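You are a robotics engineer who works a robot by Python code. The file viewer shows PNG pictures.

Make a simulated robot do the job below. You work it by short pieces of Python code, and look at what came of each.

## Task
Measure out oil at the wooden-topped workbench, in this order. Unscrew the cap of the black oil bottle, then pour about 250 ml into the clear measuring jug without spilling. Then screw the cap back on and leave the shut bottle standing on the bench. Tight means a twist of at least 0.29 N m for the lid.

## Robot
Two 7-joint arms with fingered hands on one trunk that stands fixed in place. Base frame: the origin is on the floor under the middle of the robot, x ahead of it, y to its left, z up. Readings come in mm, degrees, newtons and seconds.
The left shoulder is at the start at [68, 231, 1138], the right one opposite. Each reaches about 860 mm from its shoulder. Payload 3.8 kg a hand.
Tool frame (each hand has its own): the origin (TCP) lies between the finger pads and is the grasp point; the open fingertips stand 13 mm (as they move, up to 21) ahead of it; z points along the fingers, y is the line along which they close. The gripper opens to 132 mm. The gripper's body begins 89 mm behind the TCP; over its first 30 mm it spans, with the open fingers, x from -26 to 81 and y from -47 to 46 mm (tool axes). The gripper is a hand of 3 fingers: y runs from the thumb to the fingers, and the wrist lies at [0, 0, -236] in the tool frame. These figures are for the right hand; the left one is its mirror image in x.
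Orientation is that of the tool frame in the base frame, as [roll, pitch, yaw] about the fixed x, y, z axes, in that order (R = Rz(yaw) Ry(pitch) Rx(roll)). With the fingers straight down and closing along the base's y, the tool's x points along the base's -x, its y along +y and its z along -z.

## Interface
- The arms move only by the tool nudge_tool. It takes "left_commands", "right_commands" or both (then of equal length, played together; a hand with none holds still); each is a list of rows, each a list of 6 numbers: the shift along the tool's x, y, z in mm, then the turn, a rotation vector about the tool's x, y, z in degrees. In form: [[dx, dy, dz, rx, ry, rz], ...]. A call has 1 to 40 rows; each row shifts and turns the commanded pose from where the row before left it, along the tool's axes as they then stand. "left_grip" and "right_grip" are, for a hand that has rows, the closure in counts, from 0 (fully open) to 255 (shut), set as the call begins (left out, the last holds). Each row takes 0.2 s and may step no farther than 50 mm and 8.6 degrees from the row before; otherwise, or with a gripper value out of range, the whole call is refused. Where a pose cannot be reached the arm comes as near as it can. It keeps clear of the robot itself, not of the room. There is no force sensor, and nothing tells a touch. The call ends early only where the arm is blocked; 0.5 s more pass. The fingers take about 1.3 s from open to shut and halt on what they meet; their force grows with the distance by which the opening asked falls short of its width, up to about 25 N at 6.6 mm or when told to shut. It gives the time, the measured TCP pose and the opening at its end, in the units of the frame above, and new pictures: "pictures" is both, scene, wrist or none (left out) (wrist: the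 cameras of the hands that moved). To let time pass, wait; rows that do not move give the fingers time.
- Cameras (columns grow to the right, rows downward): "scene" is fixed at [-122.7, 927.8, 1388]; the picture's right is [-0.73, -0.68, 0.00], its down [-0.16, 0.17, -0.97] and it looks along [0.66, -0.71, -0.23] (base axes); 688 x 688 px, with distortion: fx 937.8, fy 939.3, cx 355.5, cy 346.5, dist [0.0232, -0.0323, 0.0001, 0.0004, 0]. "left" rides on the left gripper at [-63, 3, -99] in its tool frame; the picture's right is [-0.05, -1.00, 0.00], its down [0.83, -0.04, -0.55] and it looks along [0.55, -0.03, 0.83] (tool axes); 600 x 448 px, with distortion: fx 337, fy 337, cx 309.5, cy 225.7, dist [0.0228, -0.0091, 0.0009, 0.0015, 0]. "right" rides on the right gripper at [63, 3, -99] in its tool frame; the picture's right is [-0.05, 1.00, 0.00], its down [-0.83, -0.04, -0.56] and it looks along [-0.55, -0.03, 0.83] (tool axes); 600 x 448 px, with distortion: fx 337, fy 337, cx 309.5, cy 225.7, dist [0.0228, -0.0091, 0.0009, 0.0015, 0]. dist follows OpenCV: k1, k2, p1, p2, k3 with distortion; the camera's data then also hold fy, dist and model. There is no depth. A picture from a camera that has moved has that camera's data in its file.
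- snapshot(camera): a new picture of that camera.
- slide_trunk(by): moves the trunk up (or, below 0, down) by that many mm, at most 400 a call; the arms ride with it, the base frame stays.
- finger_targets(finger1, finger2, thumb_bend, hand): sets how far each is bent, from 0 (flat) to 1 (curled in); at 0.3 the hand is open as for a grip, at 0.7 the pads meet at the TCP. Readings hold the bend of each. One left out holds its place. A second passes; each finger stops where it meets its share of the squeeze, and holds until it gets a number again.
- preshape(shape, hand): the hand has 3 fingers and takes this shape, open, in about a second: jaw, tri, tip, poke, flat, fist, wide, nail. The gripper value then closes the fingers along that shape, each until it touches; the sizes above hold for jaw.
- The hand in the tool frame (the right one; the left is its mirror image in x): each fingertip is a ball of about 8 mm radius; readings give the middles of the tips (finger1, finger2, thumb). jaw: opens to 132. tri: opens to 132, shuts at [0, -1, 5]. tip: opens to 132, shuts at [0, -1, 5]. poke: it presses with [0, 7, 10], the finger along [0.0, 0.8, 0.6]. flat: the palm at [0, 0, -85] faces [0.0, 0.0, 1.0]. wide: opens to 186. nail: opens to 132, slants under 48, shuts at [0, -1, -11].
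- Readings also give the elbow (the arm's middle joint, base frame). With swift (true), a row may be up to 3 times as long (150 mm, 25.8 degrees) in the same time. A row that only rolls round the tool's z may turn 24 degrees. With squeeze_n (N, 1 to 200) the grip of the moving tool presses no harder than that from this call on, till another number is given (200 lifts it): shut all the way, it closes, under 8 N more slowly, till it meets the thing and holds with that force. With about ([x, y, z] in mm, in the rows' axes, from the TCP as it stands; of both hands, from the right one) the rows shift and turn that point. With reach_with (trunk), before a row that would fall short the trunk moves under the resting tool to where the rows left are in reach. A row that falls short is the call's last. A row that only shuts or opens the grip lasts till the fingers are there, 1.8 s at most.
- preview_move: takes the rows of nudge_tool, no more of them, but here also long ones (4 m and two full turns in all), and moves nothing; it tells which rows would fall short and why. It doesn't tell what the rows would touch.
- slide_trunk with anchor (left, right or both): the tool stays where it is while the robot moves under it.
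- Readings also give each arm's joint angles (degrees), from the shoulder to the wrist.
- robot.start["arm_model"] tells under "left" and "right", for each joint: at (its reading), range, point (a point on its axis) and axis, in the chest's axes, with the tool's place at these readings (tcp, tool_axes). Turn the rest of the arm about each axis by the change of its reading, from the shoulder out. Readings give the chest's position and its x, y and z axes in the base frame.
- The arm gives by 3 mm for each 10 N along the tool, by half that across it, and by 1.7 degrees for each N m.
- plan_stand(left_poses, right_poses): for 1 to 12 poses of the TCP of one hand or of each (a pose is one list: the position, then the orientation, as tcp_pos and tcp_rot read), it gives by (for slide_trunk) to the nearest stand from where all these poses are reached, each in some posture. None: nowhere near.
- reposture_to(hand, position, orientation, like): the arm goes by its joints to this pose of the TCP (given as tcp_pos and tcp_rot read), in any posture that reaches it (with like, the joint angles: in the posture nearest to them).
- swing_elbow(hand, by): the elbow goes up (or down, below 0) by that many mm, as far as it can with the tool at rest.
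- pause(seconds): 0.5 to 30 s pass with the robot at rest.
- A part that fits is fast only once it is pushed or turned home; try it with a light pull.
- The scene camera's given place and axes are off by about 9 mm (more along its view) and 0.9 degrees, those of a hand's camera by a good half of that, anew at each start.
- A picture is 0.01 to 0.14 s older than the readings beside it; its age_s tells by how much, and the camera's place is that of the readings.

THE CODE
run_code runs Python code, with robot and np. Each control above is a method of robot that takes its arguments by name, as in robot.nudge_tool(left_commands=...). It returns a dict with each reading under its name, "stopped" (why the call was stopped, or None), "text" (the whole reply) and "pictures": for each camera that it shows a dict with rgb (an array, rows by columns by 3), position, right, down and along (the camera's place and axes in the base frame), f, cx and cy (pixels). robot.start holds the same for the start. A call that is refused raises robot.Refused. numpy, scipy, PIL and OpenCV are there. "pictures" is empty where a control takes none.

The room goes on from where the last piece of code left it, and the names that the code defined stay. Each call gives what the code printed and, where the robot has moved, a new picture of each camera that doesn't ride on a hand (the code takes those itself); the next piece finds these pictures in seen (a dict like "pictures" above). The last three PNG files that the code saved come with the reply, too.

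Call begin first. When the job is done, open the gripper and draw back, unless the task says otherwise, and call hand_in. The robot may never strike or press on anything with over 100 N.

Request:
begin()

```text
The code runs in /workdir/runs/start0.
time_s: 0.0
left_tcp_pos: [266.2, 147.2, 1281.0]
left_tcp_rot: [-179.9, 0.0, -180.0]
left_finger_gap: 131.7
left_shape: jaw
left_bend: [0.3, 0.3, 0.3]
left_fingertips: [[-12.3, 74.3, 5.9], [13.0, 73.8, 4.7], [0.4, -74.8, 4.2]]
left_joint angles: [163.7, 70.8, -75.2, 102.0, -32.2, 115.2, -7.0]
left_elbow: [222.5, 404.2, 1366.3]
right_tcp_pos: [414.6, -145.3, 1264.1]
right_tcp_rot: [-180.0, 0.0, -179.9]
right_finger_gap: 131.7
right_shape: jaw
right_bend: [0.3, 0.3, 0.3]
right_fingertips: [[12.2, 74.4, 5.0], [-11.6, 74.7, 4.6], [0.2, -75.1, 4.1]]
right_joint angles: [155.9, 62.1, -84.8, 81.2, -48.8, 115.2, 150.8]
right_elbow: [270.0, -358.4, 1356.5]
trunk travel left (down, up): [-410.0, 71.0]
chest position: [30.0, -0.4, 1112.8]
chest axes: [[0.9247, 0.0, -0.3807], [0.0, 1.0, 0.0], [0.3807, 0.0, 0.9247]]
at 0 s; pictures: scene
```

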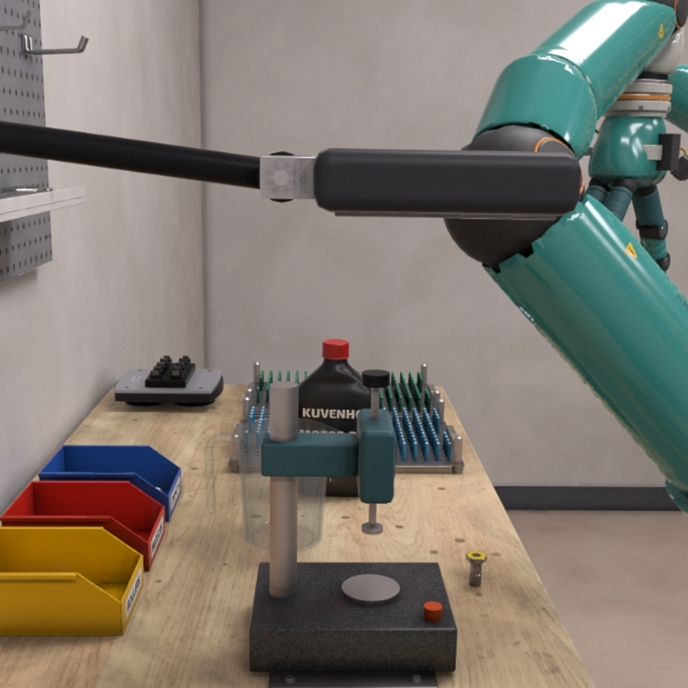

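```python
from PIL import Image
import json
print({k:(v if k not in('pictures',) else None) for k,v in robot.start.items() if k!='text'})
print({k:v for k,v in robot.start['pictures']['scene'].items() if k!='rgb'})
P={}
for c in ['left','right']:
    r=robot.snapshot(camera=c)
    print(r.keys())
    p=r['pictures'][c];P[c]=p
    print({k:v for k,v in p.items() if k!='rgb'})
    Image.fromarray(p['rgb']).resize((1200,896),Image.LANCZOS).save(c+'.png')
```

```text
{'stopped': None, 'time_s': 0.0, 'left_tcp_pos': [266.2, 147.2, 1281.0], 'left_tcp_rot': [-179.9, 0.0, -180.0], 'left_finger_gap': 131.7, 'left_shape': 'jaw', 'left_bend': [0.3, 0.3, 0.3], 'left_fingertips': [[-12.3, 74.3, 5.9], [13.0, 73.8, 4.7], [0.4, -74.8, 4.2]], 'left_joint angles': [163.7, 70.8, -75.2, 102.0, -32.2, 115.2, -7.0], 'left_elbow': [222.5, 404.2, 1366.3], 'right_tcp_pos': [414.6, -145.3, 1264.1], 'right_tcp_rot': [-180.0, 0.0, -179.9], 'right_finger_gap': 131.7, 'right_shape': 'jaw', 'right_bend': [0.3, 0.3, 0.3], 'right_fingertips': [[12.2, 74.4, 5.0], [-11.6, 74.7, 4.6], [0.2, -75.1, 4.1]], 'right_joint angles': [155.9, 62.1, -84.8, 81.2, -48.8, 115.2, 150.8], 'right_elbow': [270.0, -358.4, 1356.5], 'trunk travel left (down, up)': [-410.0, 71.0], 'chest position': [30.0, -0.4, 1112.8], 'chest axes': [[0.9247, 0.0, -0.3807], [0.0, 1.0, 0.0], [0.3807, 0.0, 0.9247]], 'pictures': None, 'arm_model': {'left': {'at': [163.74, 70.83, -75.25, 102.01, -32.21, 115.16, -6.96], 'range': [[-66.0, 170.0], [-23.0, 147.0], [-147.0, 147.0], [2.0, 144.0], [-164.0, 164.0], [-115.0, 115.0], [-172.0, 172.0]], 'point': [[20.0, 173.9, 0.0], [25.7, 231.1, 38.2], [41.8, 289.2, 113.8], [78.5, 401.5, 308.4], [77.3, 328.6, 376.3], [65.1, 147.0, 464.8], [86.1, 146.9, 413.9]], 'axis': [[0.0, -0.9553, -0.2955], [-0.96, -0.0827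, 0.2675], [-0.166, -0.6012, -0.7817], [0.9858, -0.1224, -0.1152], [0.0604, 0.8975, -0.4369], [0.9177, 0.1223, 0.378], [-0.3811, 0.002, 0.9245]], 'slides': [False, False, False, False, False, False, False], 'tcp': [155.2, 146.5, 246.2], 'tool_axes': [[-0.9245, -0.0011, -0.3811], [-0.0003, 1.0, -0.0023], [0.3811, -0.002, -0.9245]]}, 'right': {'at': [155.91, 62.12, -84.79, 81.21, -48.83, 115.16, 150.82], 'range': [[-66.0, 170.0], [-23.0, 147.0], [-147.0, 147.0], [2.0, 144.0], [-164.0, 164.0], [-115.0, 115.0], [-172.0, 172.0]], 'point': [[20.0, -173.9, 0.0], [28.3, -231.4, 37.3], [56.3, -278.2, 117.2], [127.6, -361.5, 316.7], [158.5, -304.3, 392.3], [208.3, -144.4, 505.9], [229.2, -144.4, 455.0]], 'axis': [[0.0, -0.9553, 0.2955], [0.9129, -0.1206, -0.39], [0.289, -0.4837, 0.8261], [-0.9353, 0.0414, 0.3514], [0.2459, 0.7901, 0.5614], [-0.8073, 0.4876, -0.3325], [0.381, 0.0003, -0.9246]], 'slides': [False, False, False, False, False, False, False], 'tcp': [298.3, -144.4, 287.4], 'tool_axes': [[-0.9246, 0.0, -0.381], [-0.0001, 1.0, 0.0002], [0.381, 0.0003, -0.9246]]}}}
{'position': array([-122.7,  927.8, 1388. ]), 'right': array([-0.731 , -0.6824,  0.    ]), 'down': array([-0.1587,  0.17  , -0.9726]), 'along': array([ 0.6637, -0.7109, -0.2326]), 'f': 937.8, 'cx': 355.5, 'cy': 346.5, 'fy': 939.3, 'dist': array([ 0.0232, -0.0323,  0.0001,  0.0004,  0.    ]), 'model': 'radial', 'age_s': 0.054}
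dict_keys(['stopped', 'text', 'taken', 'pictures'])
{'position': array([ 330.6,  150.6, 1380.4]), 'right': array([ 5.300e-02, -9.986e-01,  7.000e-04]), 'down': array([-0.8305, -0.0437,  0.5552]), 'along': array([-0.5544, -0.03  , -0.8317]), 'f': 337.0, 'cx': 309.5, 'cy': 225.7, 'fy': 337.0, 'dist': array([ 0.0228, -0.0091,  0.0009,  0.0015,  0.    ]), 'model': 'radial', 'age_s': 0.017}
dict_keys(['stopped', 'text', 'taken', 'pictures'])
{'position': array([ 352.4, -140.3, 1364.3]), 'right': array([ 5.090e-02,  9.988e-01, -5.000e-04]), 'down': array([ 0.8299, -0.042 ,  0.5563]), 'along': array([ 0.5556, -0.0288, -0.831 ]), 'f': 337.0, 'cx': 309.5, 'cy': 225.7, 'fy': 337.0, 'dist': array([ 0.0228, -0.0091,  0.0009,  0.0015,  0.    ]), 'model': 'radial', 'age_s': 0.019}
at 0 s; pictures: left.png, right.png
```

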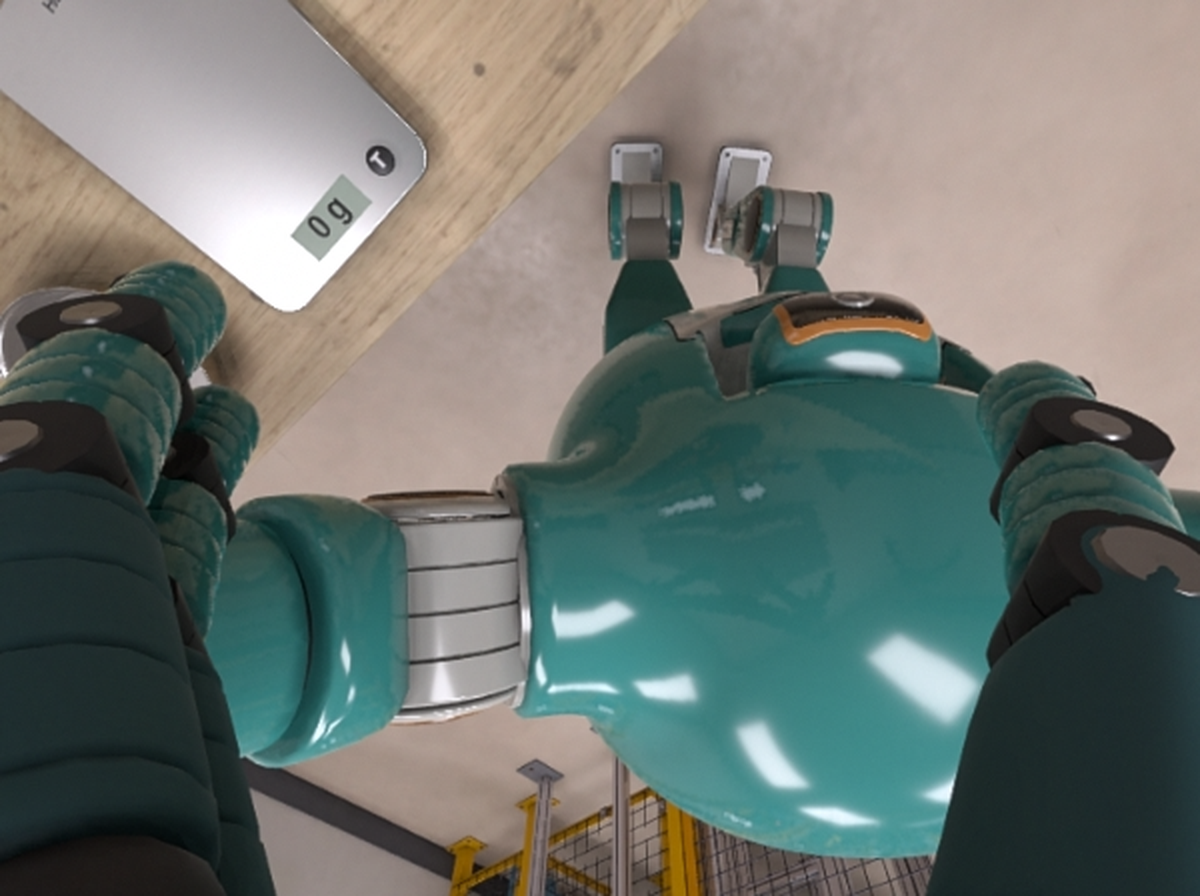

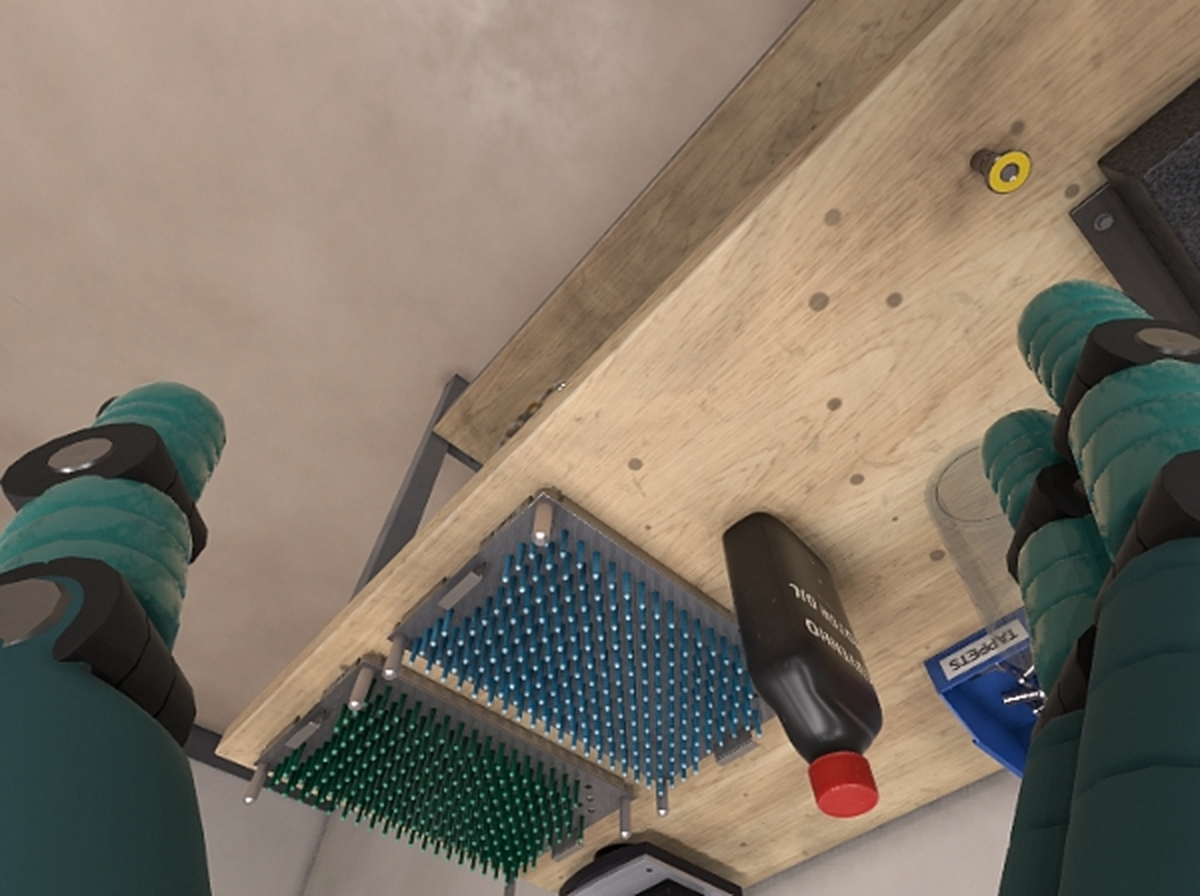

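```python
import cv2, time
from scipy.spatial.transform import Rotation as Rot
np.set_printoptions(precision=1,suppress=True,linewidth=160)
def Kof(p): return np.array([[p['f'],0,p['cx']],[0,p.get('fy',p['f']),p['cy']],[0,0,1.]])
def Rc(p):
    M=np.array([p['right'],p['down'],p['along']],float).T
    u,s,vt=np.linalg.svd(M); return u@vt
def ray(p,u,v):
    n=cv2.undistortPoints(np.array([[[u,v]]],float),Kof(p),np.array(p['dist'],float))[0,0]
    d=Rc(p)@np.array([n[0],n[1],1]); return np.array(p['position'],float),d/np.linalg.norm(d)
def proj(p,X):
    X=np.atleast_2d(np.array(X,float)); Xc=(X-np.array(p['position']))@Rc(p)
    uv,_=cv2.projectPoints(Xc,np.zeros(3),np.zeros(3),Kof(p),np.array(p['dist'],float)); return uv[:,0,:]
def tri(obs):
    A=np.zeros((3,3));b=np.zeros(3);rs=[ray(*o) for o in obs]
    for o,d in rs:
        M=np.eye(3)-np.outer(d,d);A+=M;b+=M@o
    X=np.linalg.solve(A,b)
    return X,[round(float(np.linalg.norm(np.cross(X-o,d))),1) for o,d in rs]
def onz(p,u,v,z):
    o,d=ray(p,u,v); return o+d*(z-o[2])/d[2]
S0=robot.start['pictures']['scene'];R0=P['right'];L0=P['left']
print('cap',tri([(S0,336,342),(R0,846/2,795/2)]))
print('bolt',tri([(S0,477,555),(R0,1009/2,171/2)]))
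print('pin',tri([(S0,459,437),(R0,541/2,540/2)]))
print('knot',tri([(S0,461,539),(R0,833/2,217/2)]))
print('knot',tri([(S0,434,551),(R0,894/2,299/2)]))
def crop(p,box,s,name):
    im=Image.fromarray(p['rgb']).crop(box); im.resize((int(im.width*s),int(im.height*s)),Image.LANCZOS).save(name)
crop(S0,(180,320,480,620),4,'a.png')
```

```text
cap (array([ 803.1,  -12.1, 1095. ]), [16.9, 16.9])
bolt (array([457. , 102.8, 902.7]), [1.1, 1.1])
pin (array([ 743.5, -233.9,  900.2]), [9.7, 9.7])
knot (array([513.4,  18.9, 864. ]), [23.6, 23.6])
knot (array([554.1,  60.8, 862. ]), [2.8, 2.8])
at 0 s; pictures: a.png
```

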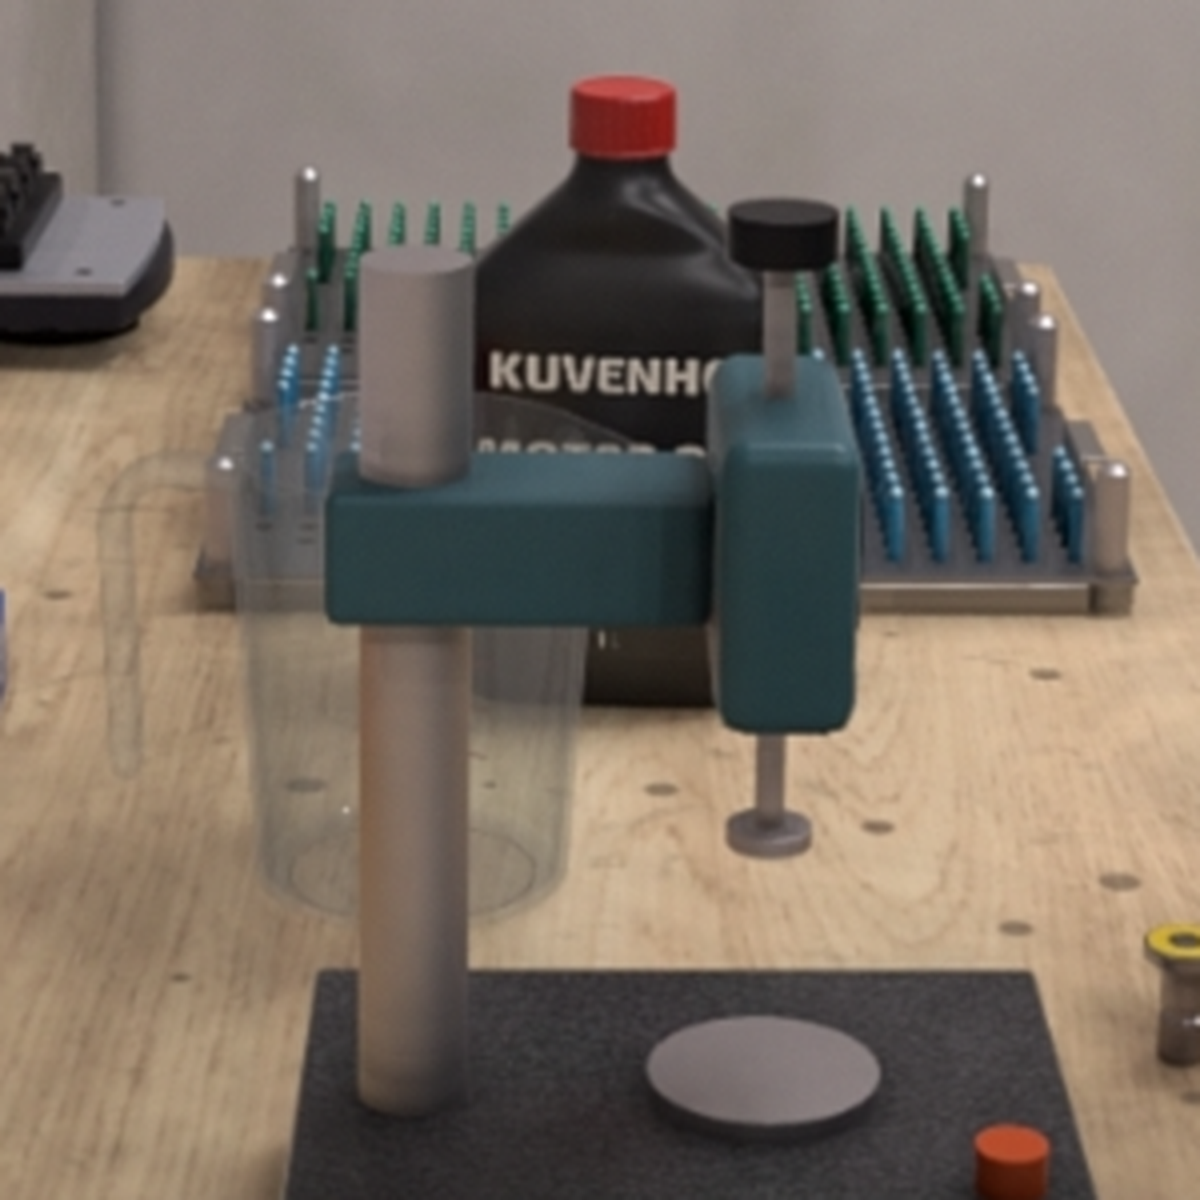

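```python
ST=dict(robot.start)
def upd(r):
    for k,v in r.items():
        if k not in('pictures','text'): ST[k]=v
    if r.get('stopped'): print('STOPPED',r['stopped'])
    return r
def pose(h): return np.array(ST[h+'_tcp_pos'],float),Rot.from_euler('xyz',ST[h+'_tcp_rot'],degrees=True)
def show(h=None):
    for k in ([h] if h else ['left','right']):
        print(k,ST[k+'_tcp_pos'],ST[k+'_tcp_rot'],'gap',ST[k+'_finger_gap'],'q',ST[k+'_joint angles'],'el',ST[k+'_elbow'],'t',ST['time_s'])
def frame(z,y):
    z=np.array(z,float);z/=np.linalg.norm(z);y=np.array(y,float);y-=z*(y@z);y/=np.linalg.norm(y)
    return Rot.from_matrix(np.array([np.cross(y,z),y,z]).T)
def eul(R): return [float(a) for a in R.as_euler('xyz',degrees=True)]
def rows_from(poses):
    out=[]
    for (p0,R0_),(p1,R1) in zip(poses[:-1],poses[1:]):
        out.append([float(a) for a in list(R0_.inv().apply(p1-p0))+list((R0_.inv()*R1).as_rotvec(degrees=True))])
    return out
def interp(p0,Ra,p1,Rb,step=30,ang=6,n=None):
    p1=np.array(p1,float); rv=(Ra.inv()*Rb).as_rotvec()
    if n is None: n=max(1,int(np.ceil(max(np.linalg.norm(p1-p0)/step,np.degrees(np.linalg.norm(rv))/ang))))
    return [(p0+(p1-p0)*i/n,Ra*Rot.from_rotvec(rv*i/n)) for i in range(n+1)]
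def prev(h,p,R):
    p0,Ra=pose(h); r=robot.preview_move(**{h+'_commands':rows_from(interp(p0,Ra,p,R,45,8))}); print(r['text']); return r
def stand(l=None,r=None):
    kw={}
    if l: kw['left_poses']=[[float(a) for a in p]+eul(R) for p,R in l]
    if r: kw['right_poses']=[[float(a) for a in p]+eul(R) for p,R in r]
    o=robot.plan_stand(**kw); print(o['text']); return o
U=np.array([0.731,0.682,0]);V=np.array([-0.682,0.731,0]);Z=np.array([0,0,1.])
for x,y in [(800,-15),(700,0),(620,20),(560,0)]:
    print(x,y)
    stand(l=[((x,y,1085),frame(-Z,[0,-1,0]))])
    stand(r=[((x,y,980),frame(U,V))])
    stand(r=[((x,y,980),frame(U,-V))])
```

```text
800 -15
by: None
code3:36: UserWarning: Gimbal lock detected. Setting third angle to zero since it is not possible to uniquely determine all angles.
  stand(r=[((x,y,980),frame(U,V))])
by: -300.0
code3:37: UserWarning: Gimbal lock detected. Setting third angle to zero since it is not possible to uniquely determine all angles.
  stand(r=[((x,y,980),frame(U,-V))])
by: -300.0
700 0
by: None
by: 0.0
by: 0.0
620 20
by: None
by: 0.0
by: 0.0
560 0
by: 0.0
by: 0.0
by: 0.0
at 0 s; pictures: scene
```

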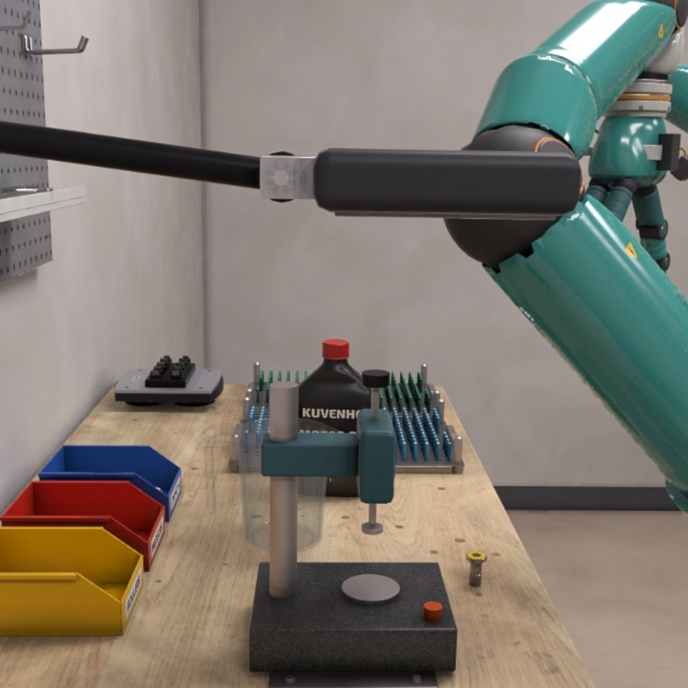

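```python
import warnings; warnings.filterwarnings('ignore')
PICS=[]
def snap(c,name=None,s=2):
    p=robot.snapshot(camera=c)['pictures'][c]; PICS.append(p); p['cam']=c
    if c!='scene': p['tcp']=pose(c)
    if name: Image.fromarray(p['rgb']).resize((int(p['rgb'].shape[1]*s),int(p['rgb'].shape[0]*s)),Image.LANCZOS).save(name)
    print('pic',len(PICS)-1,c)
    return p
def runposes(h,poses,**kw):
    rows=rows_from(poses);r=None
    for i in range(0,len(rows),40):
        r=upd(robot.nudge_tool(**{h+'_commands':rows[i:i+40]},**kw))
        if r['stopped']: break
    return r
def move(h,p=None,R=None,step=30,ang=6,n=None,quiet=False,**kw):
    p0,Ra=pose(h)
    if p is None:p=p0
    if R is None:R=Ra
    r=runposes(h,interp(p0,Ra,p,R,step,ang,n),**kw)
    p1,R1=pose(h)
    if not quiet: print(h,'err',p1-np.array(p),np.round((R1*R.inv()).as_rotvec(degrees=True),1)); show(h)
    return r
# kinematic model
AM=robot.start['arm_model']
def fk(h,q,chest=None):
    m=AM[h];R=np.eye(3);t=np.zeros(3);pts=[]
    for i in range(7):
        a=np.array(m['axis'][i]);a=a/np.linalg.norm(a);c=np.array(m['point'][i])
        pts.append(R@c+t)
        Ri=Rot.from_rotvec(a*np.radians(q[i]-m['at'][i])).as_matrix()
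        t=R@(c-Ri@c)+t;R=R@Ri
    p=R@np.array(m['tcp'])+t;Rt=R@np.array(m['tool_axes']).T
    cp,ca=chest if chest else (ST['chest position'],ST['chest axes'])
    C=np.array(ca).T;cp=np.array(cp)
    return C@p+cp,Rot.from_matrix(C@Rt),[C@x+cp for x in pts]
for h in['left','right']:
    p,R,pts=fk(h,ST[h+'_joint angles']);print(p,eul(R),np.array(pts))
Rv=Rot.from_euler('z',35,degrees=True)*Rot.from_euler('y',-12,degrees=True)*frame(-Z,[0,1,0])
prev('right',[520,-60,1250],Rv)
```

```text
[ 267.2  146.1 1281.4] [-179.92047704419184, -0.0001553063500113451, 179.984668447282] [[  48.5  173.5 1105.2]
 [  68.3  230.7 1138.3]
 [ 112.   288.8 1202.1]
 [ 220.2  401.  1368.1]
 [ 244.9  328.1 1431.3]
 [ 267.2  146.5 1517.8]
 [ 267.2  146.4 1462.7]]
[ 415.1 -144.8 1264.9] [-179.9797690108444, -0.04152698810331827, -179.96869117506404] [[  48.5 -174.3 1105.2]
 [  70.4 -231.8 1136.5]
 [ 126.7 -278.6 1199.7]
 [ 268.6 -361.8 1357.1]
 [ 326.  -304.6 1415.2]
 [ 415.3 -144.7 1501.2]
 [ 415.2 -144.7 1446.2]]
every row is in reach
right fingertips at the last pose, as now bent (base frame): [[470.0, -5.0, 1243.0], [489.0, 9.0, 1248.0], [564.0, -120.0, 1246.0]]
at 0 s; pictures: scene
```

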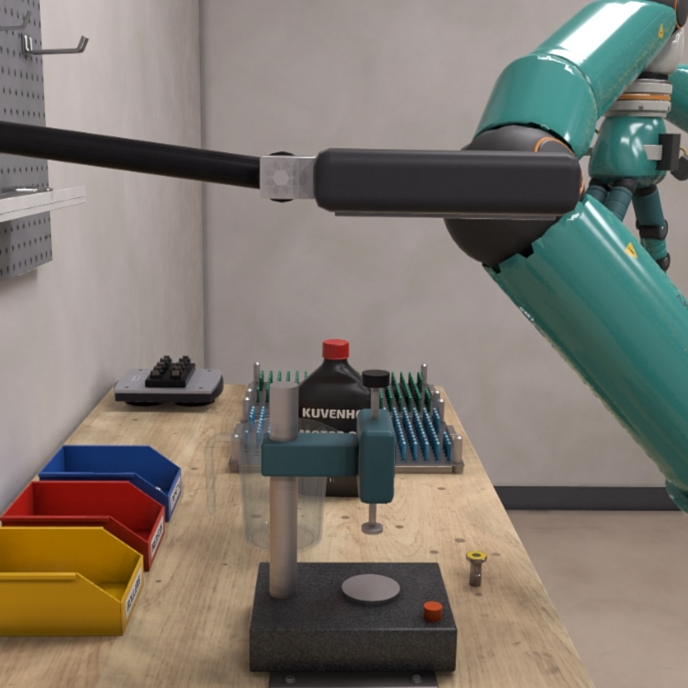

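```python
R0['cam']='right';R0['tcp']=pose('right');PICS.append(R0)
move('right',[520,-60,1250],Rv)
p=snap('right','a.png')
Rv2=Rot.from_euler('z',45,degrees=True)*Rot.from_euler('y',-45,degrees=True)*frame(-Z,[0,1,0])
move('right',[540,-60,1230],Rv2)
p=snap('right','b.png')
```

```text
right err [1.1 1.9 0.1] [-0.1 -0.1  0.1]
right [521.1, -58.1, 1250.1] [-179.9, 12.0, -144.9] gap 131.7 q [148.2, 48.0, -79.0, 64.6, -63.1, 104.9, 110.2] el [313.1, -292.4, 1336.2] t 1.9
pic 1 right
right err [-0.5 -0.3  0.4] [ 0.   0.3 -0.3]
right [539.5, -60.3, 1230.4] [179.7, 44.8, -135.5] gap 131.7 q [135.5, 71.5, -70.5, 100.7, -73.9, 67.8, 112.4] el [288.6, -423.7, 1281.4] t 3.7
pic 2 right
at 4 s; pictures: scene, a.png, b.png
```

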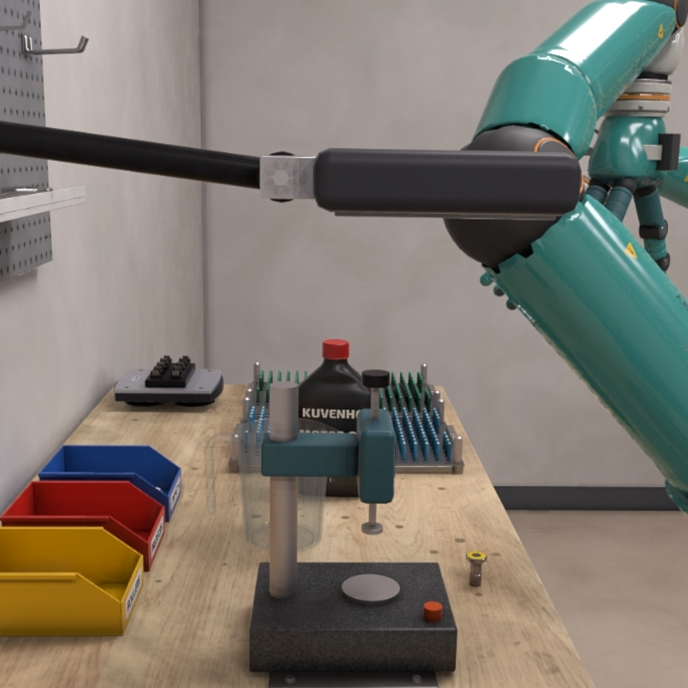

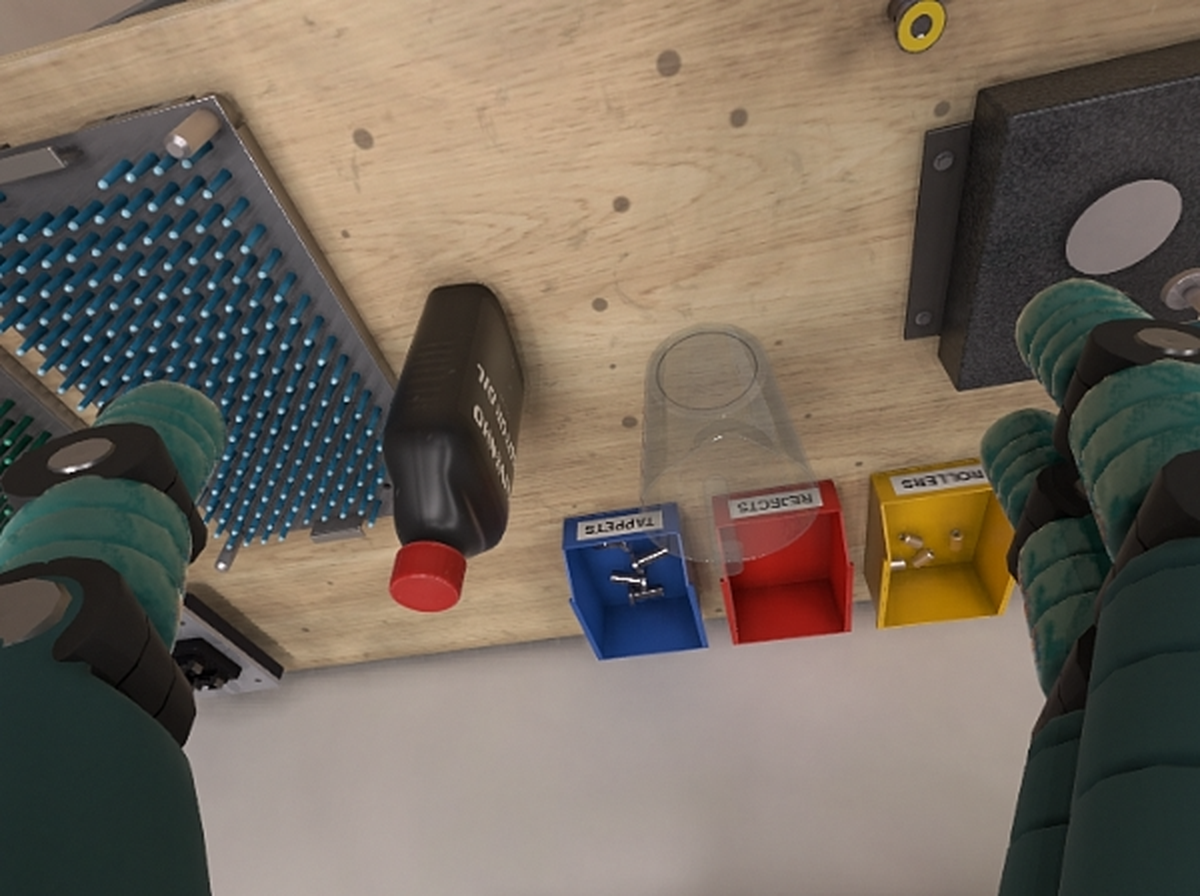

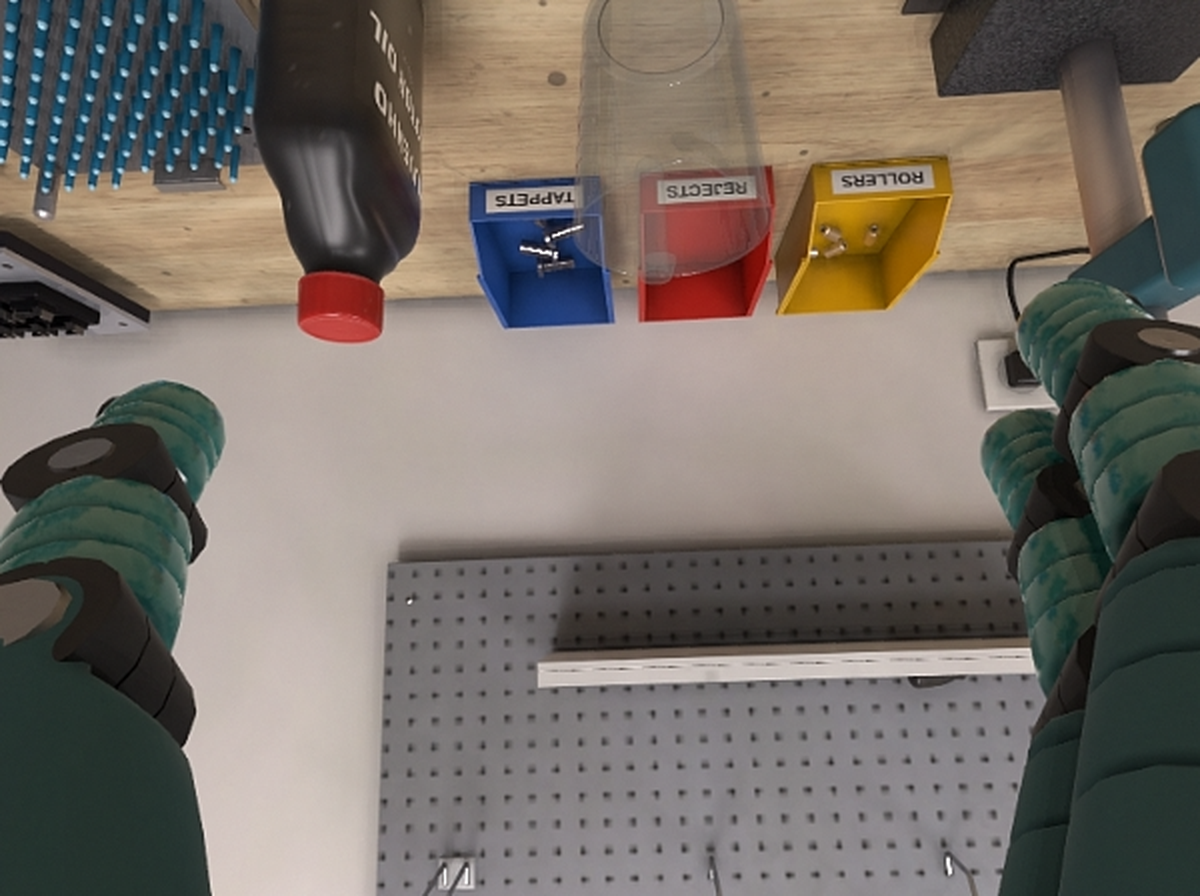

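```python
def T(*o): 
    X,e=tri([(PICS[i] if not isinstance(i,dict) else i,u/2,v/2) for i,u,v in o]); return X,e
print('cap top',T((0,846,796),(1,425,590),(2,341,327)))
print('k1',T((0,819,301),(1,668,63)))
print('k2',T((0,894,299),(1,738,118)))
print('k3',T((0,834,404),(1,621,204)))
print('k4',T((0,857,479),(1,599,304)))
print('k5',T((0,937,555),(1,629,422),(2,556,78)))
print('k6',T((0,635,464),(1,363,138)))
print('bolt',T((0,1009,171),(1,921,25)))
print('pin',T((0,541,540),(1,177,147)))
print('jug bottom',T((1,707,371),(2,661,25)))
print('spout',T((1,718,436),(2,678,165)))
print('handle',T((1,729,560),(2,658,268)))
crop(PICS[1],(300,150,430,300),8,'a.png');crop(PICS[2],(270,0,400,150),8,'b.png')
```

```text
cap top (array([ 797.3,  -14.2, 1116.5]), [1.6, 1.1, 0.6])
k1 (array([535.8,  -9.6, 910.7]), [0.3, 0.3])
k2 (array([538.7,  44.1, 906.7]), [0.1, 0.1])
k3 (array([618.5,  10.9, 913.3]), [0.0, 0.0])
k4 (array([689.9,  37.5, 915. ]), [0.4, 0.4])
k5 (array([798.7, 133.5, 888.4]), [2.9, 0.4, 2.5])
k6 (array([ 664.6, -143.1,  916.3]), [0.4, 0.4])
bolt (array([448.6,  81.5, 943.9]), [0.2, 0.2])
pin (array([ 689.7, -216.7,  975.7]), [0.6, 0.6])
jug bottom (array([716.1, 159.9, 884.4]), [0.3, 0.3])
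spout (array([ 660.7,  104.9, 1042.2]), [0.5, 0.5])
handle (array([ 786. ,  219.2, 1015.1]), [0.4, 0.4])
at 4 s; pictures: a.png, b.png
```

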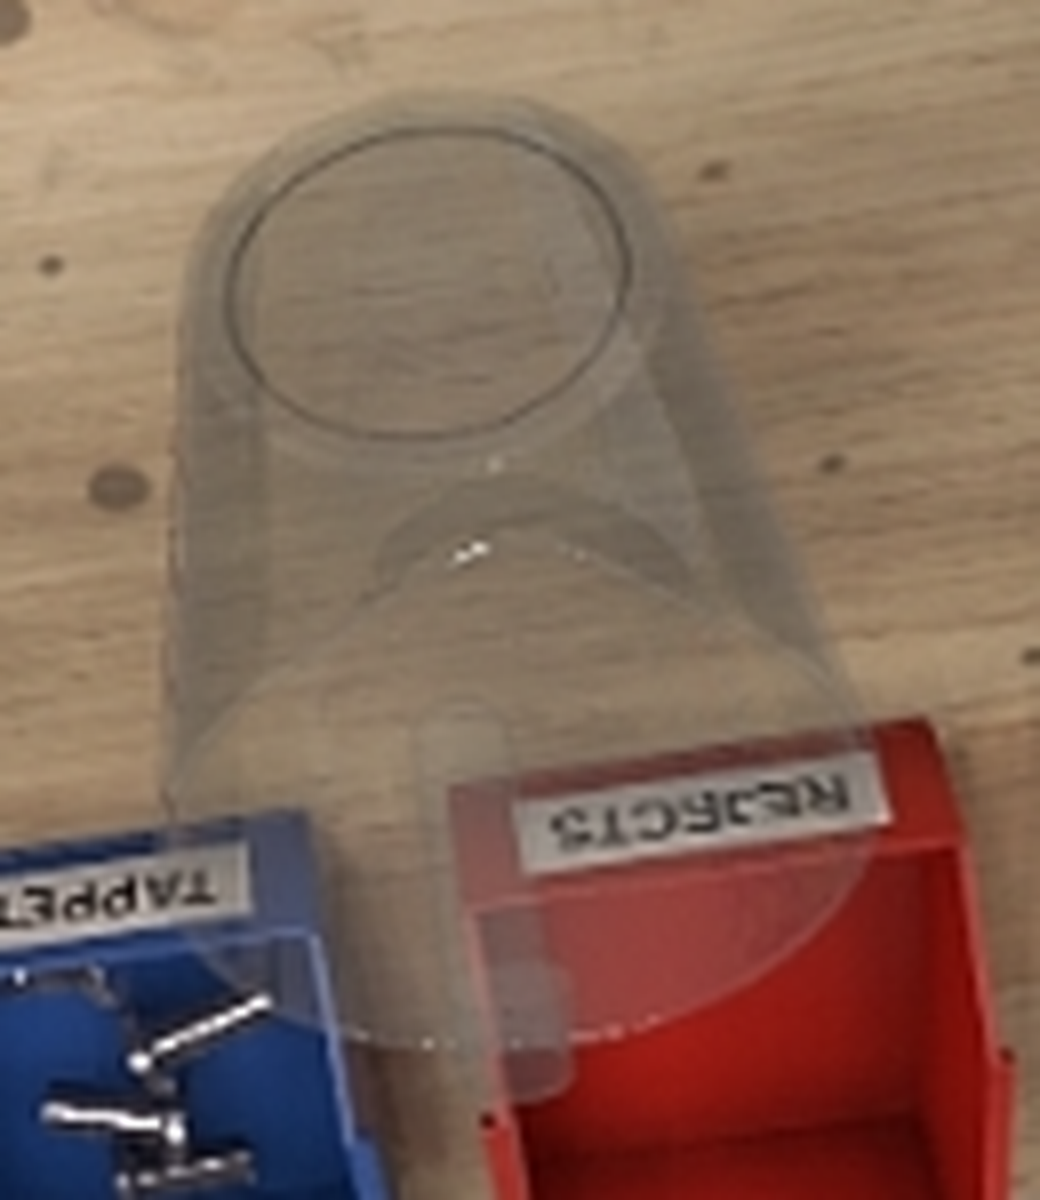

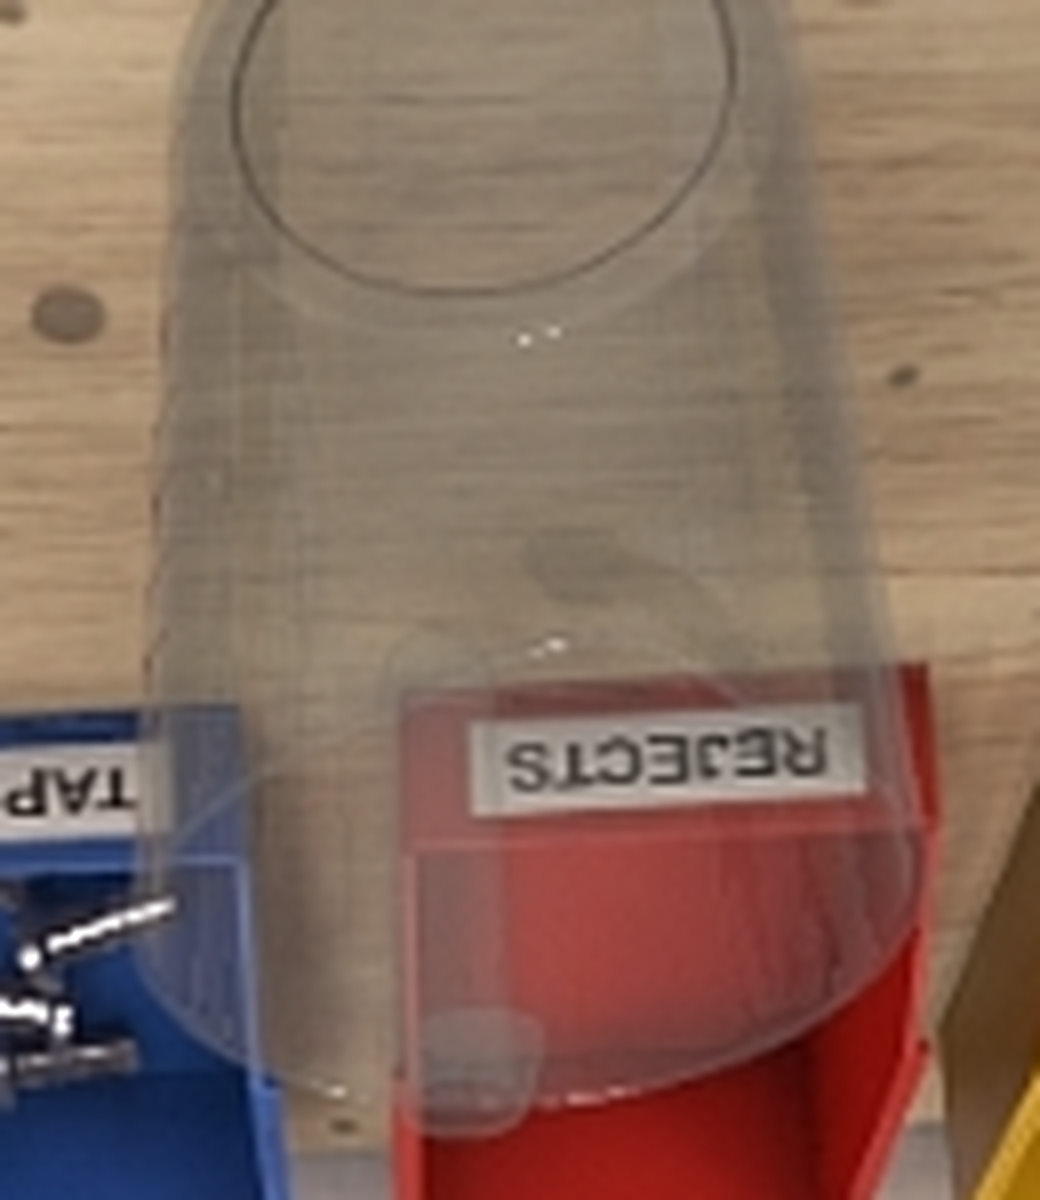

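```python
def down(yaw,tilt): return Rot.from_euler('z',yaw,degrees=True)*Rot.from_euler('y',-tilt,degrees=True)*frame(-Z,[0,1,0])
move('right',[560,0,1250],down(110,45)); snap('right','a.png')
move('right',[560,20,1230],down(90,10)); snap('right','b.png')
move('right',[560,40,1200],down(30,15)); snap('right','c.png')
```

```text
right err [-1.8  0.3 -0.8] [-0.  -0.5  0.4]
right [558.2, 0.3, 1249.2] [-179.4, 44.8, -69.2] gap 131.7 q [133.8, 34.3, -60.0, 26.0, -48.6, 108.7, 23.5] el [366.5, -232.2, 1271.6] t 6.4
pic 3 right
right err [-0.6 -2.9  0.5] [2.9 0.5 1. ]
right [559.4, 17.1, 1230.5] [179.5, 12.9, -89.1] gap 131.7 q [145.6, 21.5, -75.9, 17.9, -64.9, 113.3, 37.0] el [332.8, -146.8, 1309.4] t 8.2
pic 4 right
right err [0.2 0.3 0.9] [-0.3 -0.2  0.2]
right [560.2, 40.3, 1200.9] [-179.6, 15.0, -149.7] gap 131.7 q [149.9, 33.2, -90.0, 54.4, -60.6, 92.7, 114.3] el [328.7, -206.6, 1326.4] t 10.8
pic 5 right
at 11 s; pictures: scene, a.png, b.png, c.png
```

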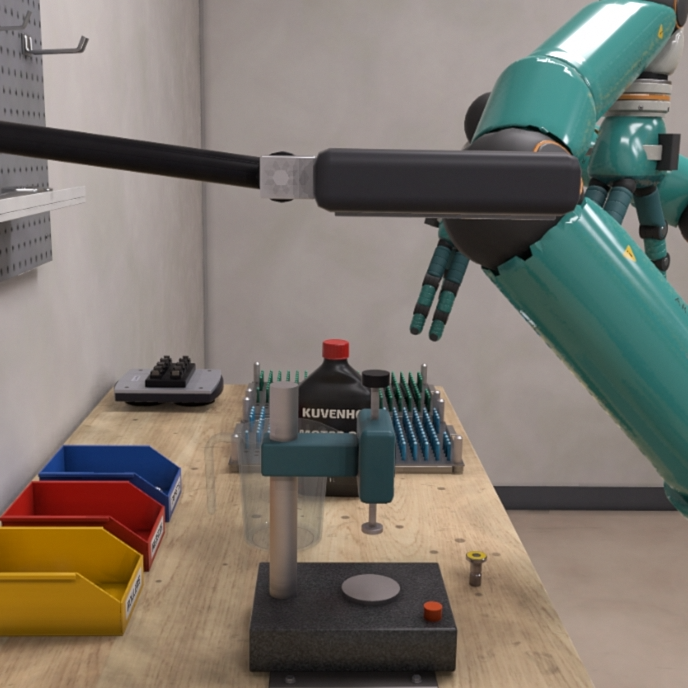

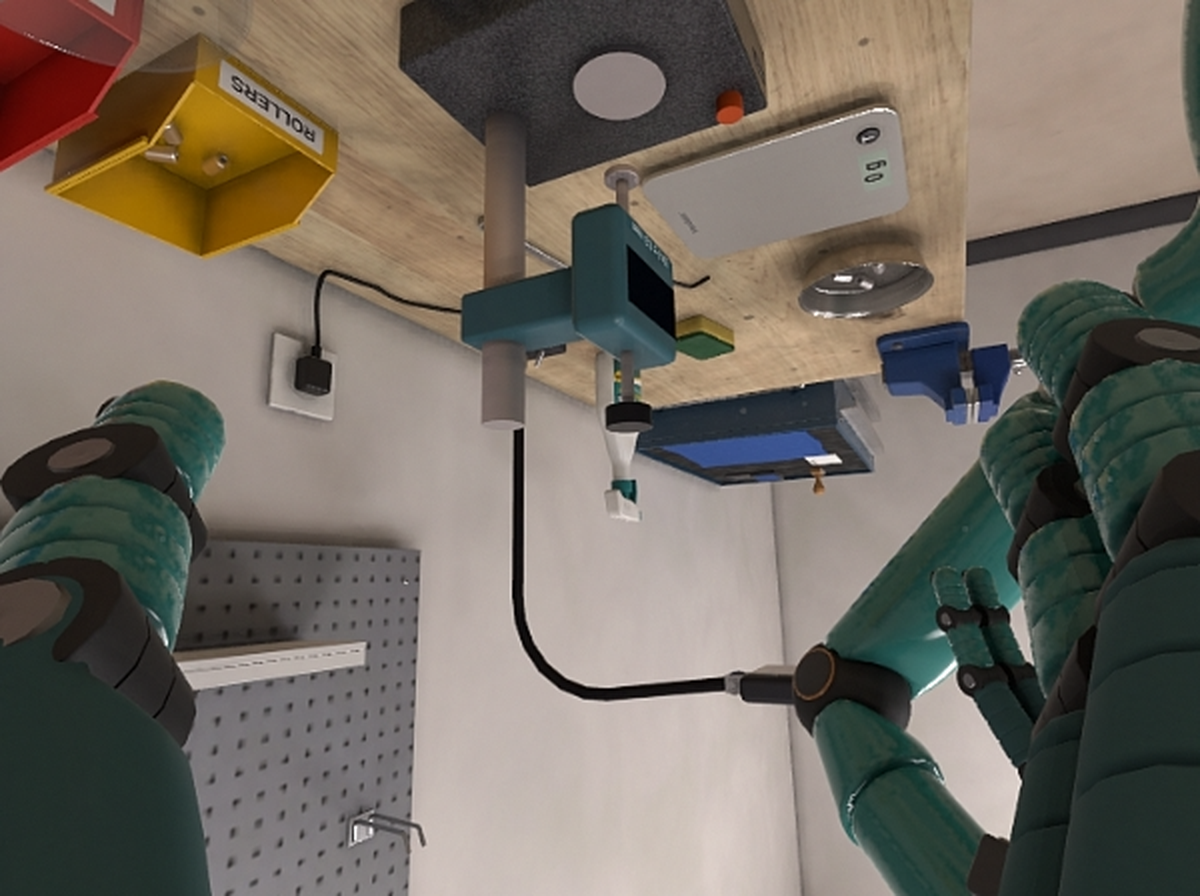

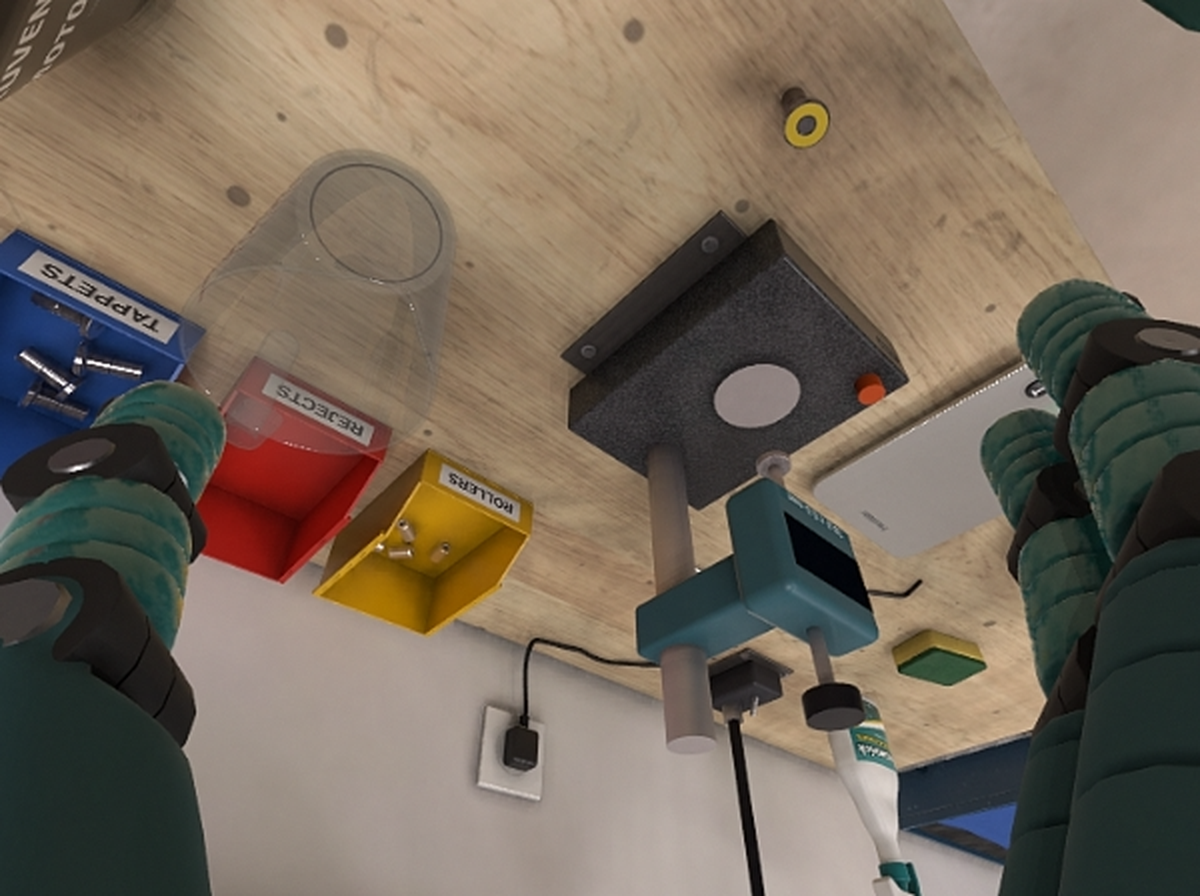

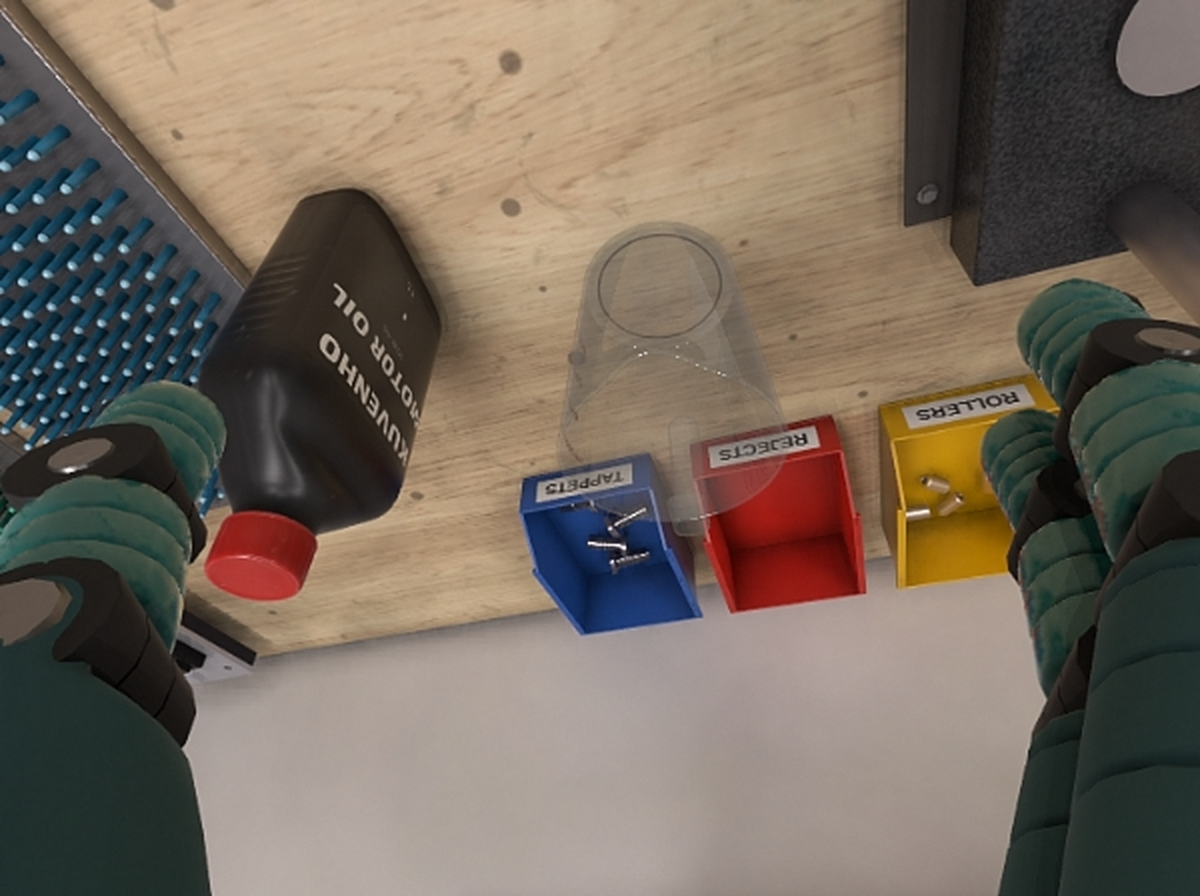

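```python
from scipy.optimize import least_squares
OBS={0:dict(k1=(819,301),k2=(894,299),k3=(834,404),k4=(857,479),k5=(937,555),k6=(635,464),bolt=(1009,171),pin=(541,540),cap=(846,796),k7=(1072,191),s1=(1103,221)),
1:dict(k1=(668,63),k2=(738,118),k3=(621,204),k4=(599,304),k5=(629,422),k6=(363,138),bolt=(921,25),pin=(177,147),cap=(425,590),k7=(941,108),s1=(943,160),s2=(923,318),disc=(1123,226),jb=(707,371),k8=(345,233),k9=(612,366),k10=(778,343),k11=(858,464),yb=(877,628),bb=(599,659)),
2:dict(k5=(556,78),cap=(341,327),k11=(766,94),yb=(777,314),bb=(506,328)),
3:dict(disc=(619,86),yb=(46,188),col=(503,423),knob=(630,424)),
4:dict(k2=(633,30),k4=(336,35),k5=(238,195),k9=(281,117),k10=(469,265),k11=(428,432),k7=(742,206),s1=(710,244),s2=(588,351),disc=(756,395),bolt=(806,124),jb=(375,221),yb=(314,595),col=(691,744),knob=(835,716)),
5:dict(k3=(511,62),k4=(511,207),k9=(542,288),k5=(576,357),k10=(743,243),k11=(862,394),s2=(927,194),k8=(177,134),cap=(255,567),jb=(659,285),yb=(897,588),bb=(582,634))}
OBS={i:{k:((u+.5)/2-.5,(v+.5)/2-.5) for k,(u,v) in d.items()} for i,d in OBS.items()}
SOBS=dict(k1=(459.6,539.8),k2=(433.6,551.6),k3=(398.8,526.3),k4=(344.6,516.8),k5=(255.9,515.8),k6=(440.8,488.1),bolt=(476.5,555),cap=(335.5,342),disc=(370.4,587.3),col=(284,385),knob=(375.5,373))
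CAL={'left':np.zeros(6),'right':np.zeros(6),'scene':np.zeros(6)}
def cal(p,c=None):
    c=CAL[p.get('cam','scene')] if c is None else c
    M=Rc(p);q=dict(p);q['position']=np.array(p['position'])+M@c[:3];M2=M@Rot.from_rotvec(np.radians(c[3:])).as_matrix()
    q['right'],q['down'],q['along']=M2.T;return q
names=sorted({k for d in OBS.values() for k in d})
X0=np.array([tri([(PICS[i],*d[k]) for i,d in OBS.items() if k in d])[0] for k in names])
def res(x):
    X=dict(zip(names,x[13:].reshape(-1,3)));r=[]
    for i,d in OBS.items():
        q=cal(PICS[i],x[:6]);r+=list((proj(q,[X[k] for k in d])-np.array(list(d.values()))).ravel()/0.7)
    q=cal(S0,x[6:12]);r+=list((proj(q,[X[k] for k in SOBS])-np.array(list(SOBS.values()))).ravel()/0.7)
    r+=list(x[:3]/4)+list(x[3:6]/0.5)+list(x[6:9]/9)+list(x[9:12]/0.9)
    r+=[(X[k][2]-x[12])/0.3 for k in names if k[0]=='k' and k!='knob']
    return np.array(r)
sol=least_squares(res,np.r_[np.zeros(12),900,X0.ravel()],loss='soft_l1')
print(np.round(sol.x[:13],2).tolist(),np.sqrt(np.mean(sol.fun**2)),np.abs(sol.fun).max())
PT=dict(zip(names,sol.x[13:].reshape(-1,3)))
for k,v in PT.items():print(k,v)
CAL['right']=sol.x[:6];CAL['scene']=sol.x[6:12]
for i,d in OBS.items(): print(i,(proj(cal(PICS[i]),[PT[k] for k in d])-np.array(list(d.values()))).mean(0))
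```

```text
[1.52, -1.57, 9.04, 0.12, 0.17, -0.23, -0.8, -2.62, -16.11, 1.47, 0.59, -0.88, 894.36] 3.668150434382832 39.684325923899415
bb [1053.1  260.4  965.8]
bolt [451.1  85.7 931.1]
cap [ 779.1  -15.3 1120.3]
col [ 523.   326.2 1164.8]
disc [458.7 263.2 949.8]
jb [714.3 156.9 882.1]
k1 [540.4  -4.8 894.4]
k10 [655.7 183.4 894.4]
k11 [720.7 340.3 894.3]
k2 [542.1  48.1 894.3]
k3 [625.6  17.3 894.4]
k4 [699.9  45.3 894.4]
k5 [789.1 129.7 894.4]
k6 [ 675.2 -140.3  894.3]
k7 [473.3 148.6 894.4]
k8 [ 743.8 -131.5  894.4]
k9 [744.5  84.7 894.4]
knob [ 459.   262.7 1177.4]
pin [ 700.7 -215.6  956.7]
s1 [492.6 172.  899.1]
s2 [578.8 258.  898.2]
yb [844.1 471.9 965.5]
0 [ 0.3 -0.1]
1 [-0.4 -0. ]
2 [4. 5.]
3 [0.2 0.2]
4 [ 0. -0.]
5 [0.1 0.3]
at 11 s; pictures: none, as the robot has not moved
```

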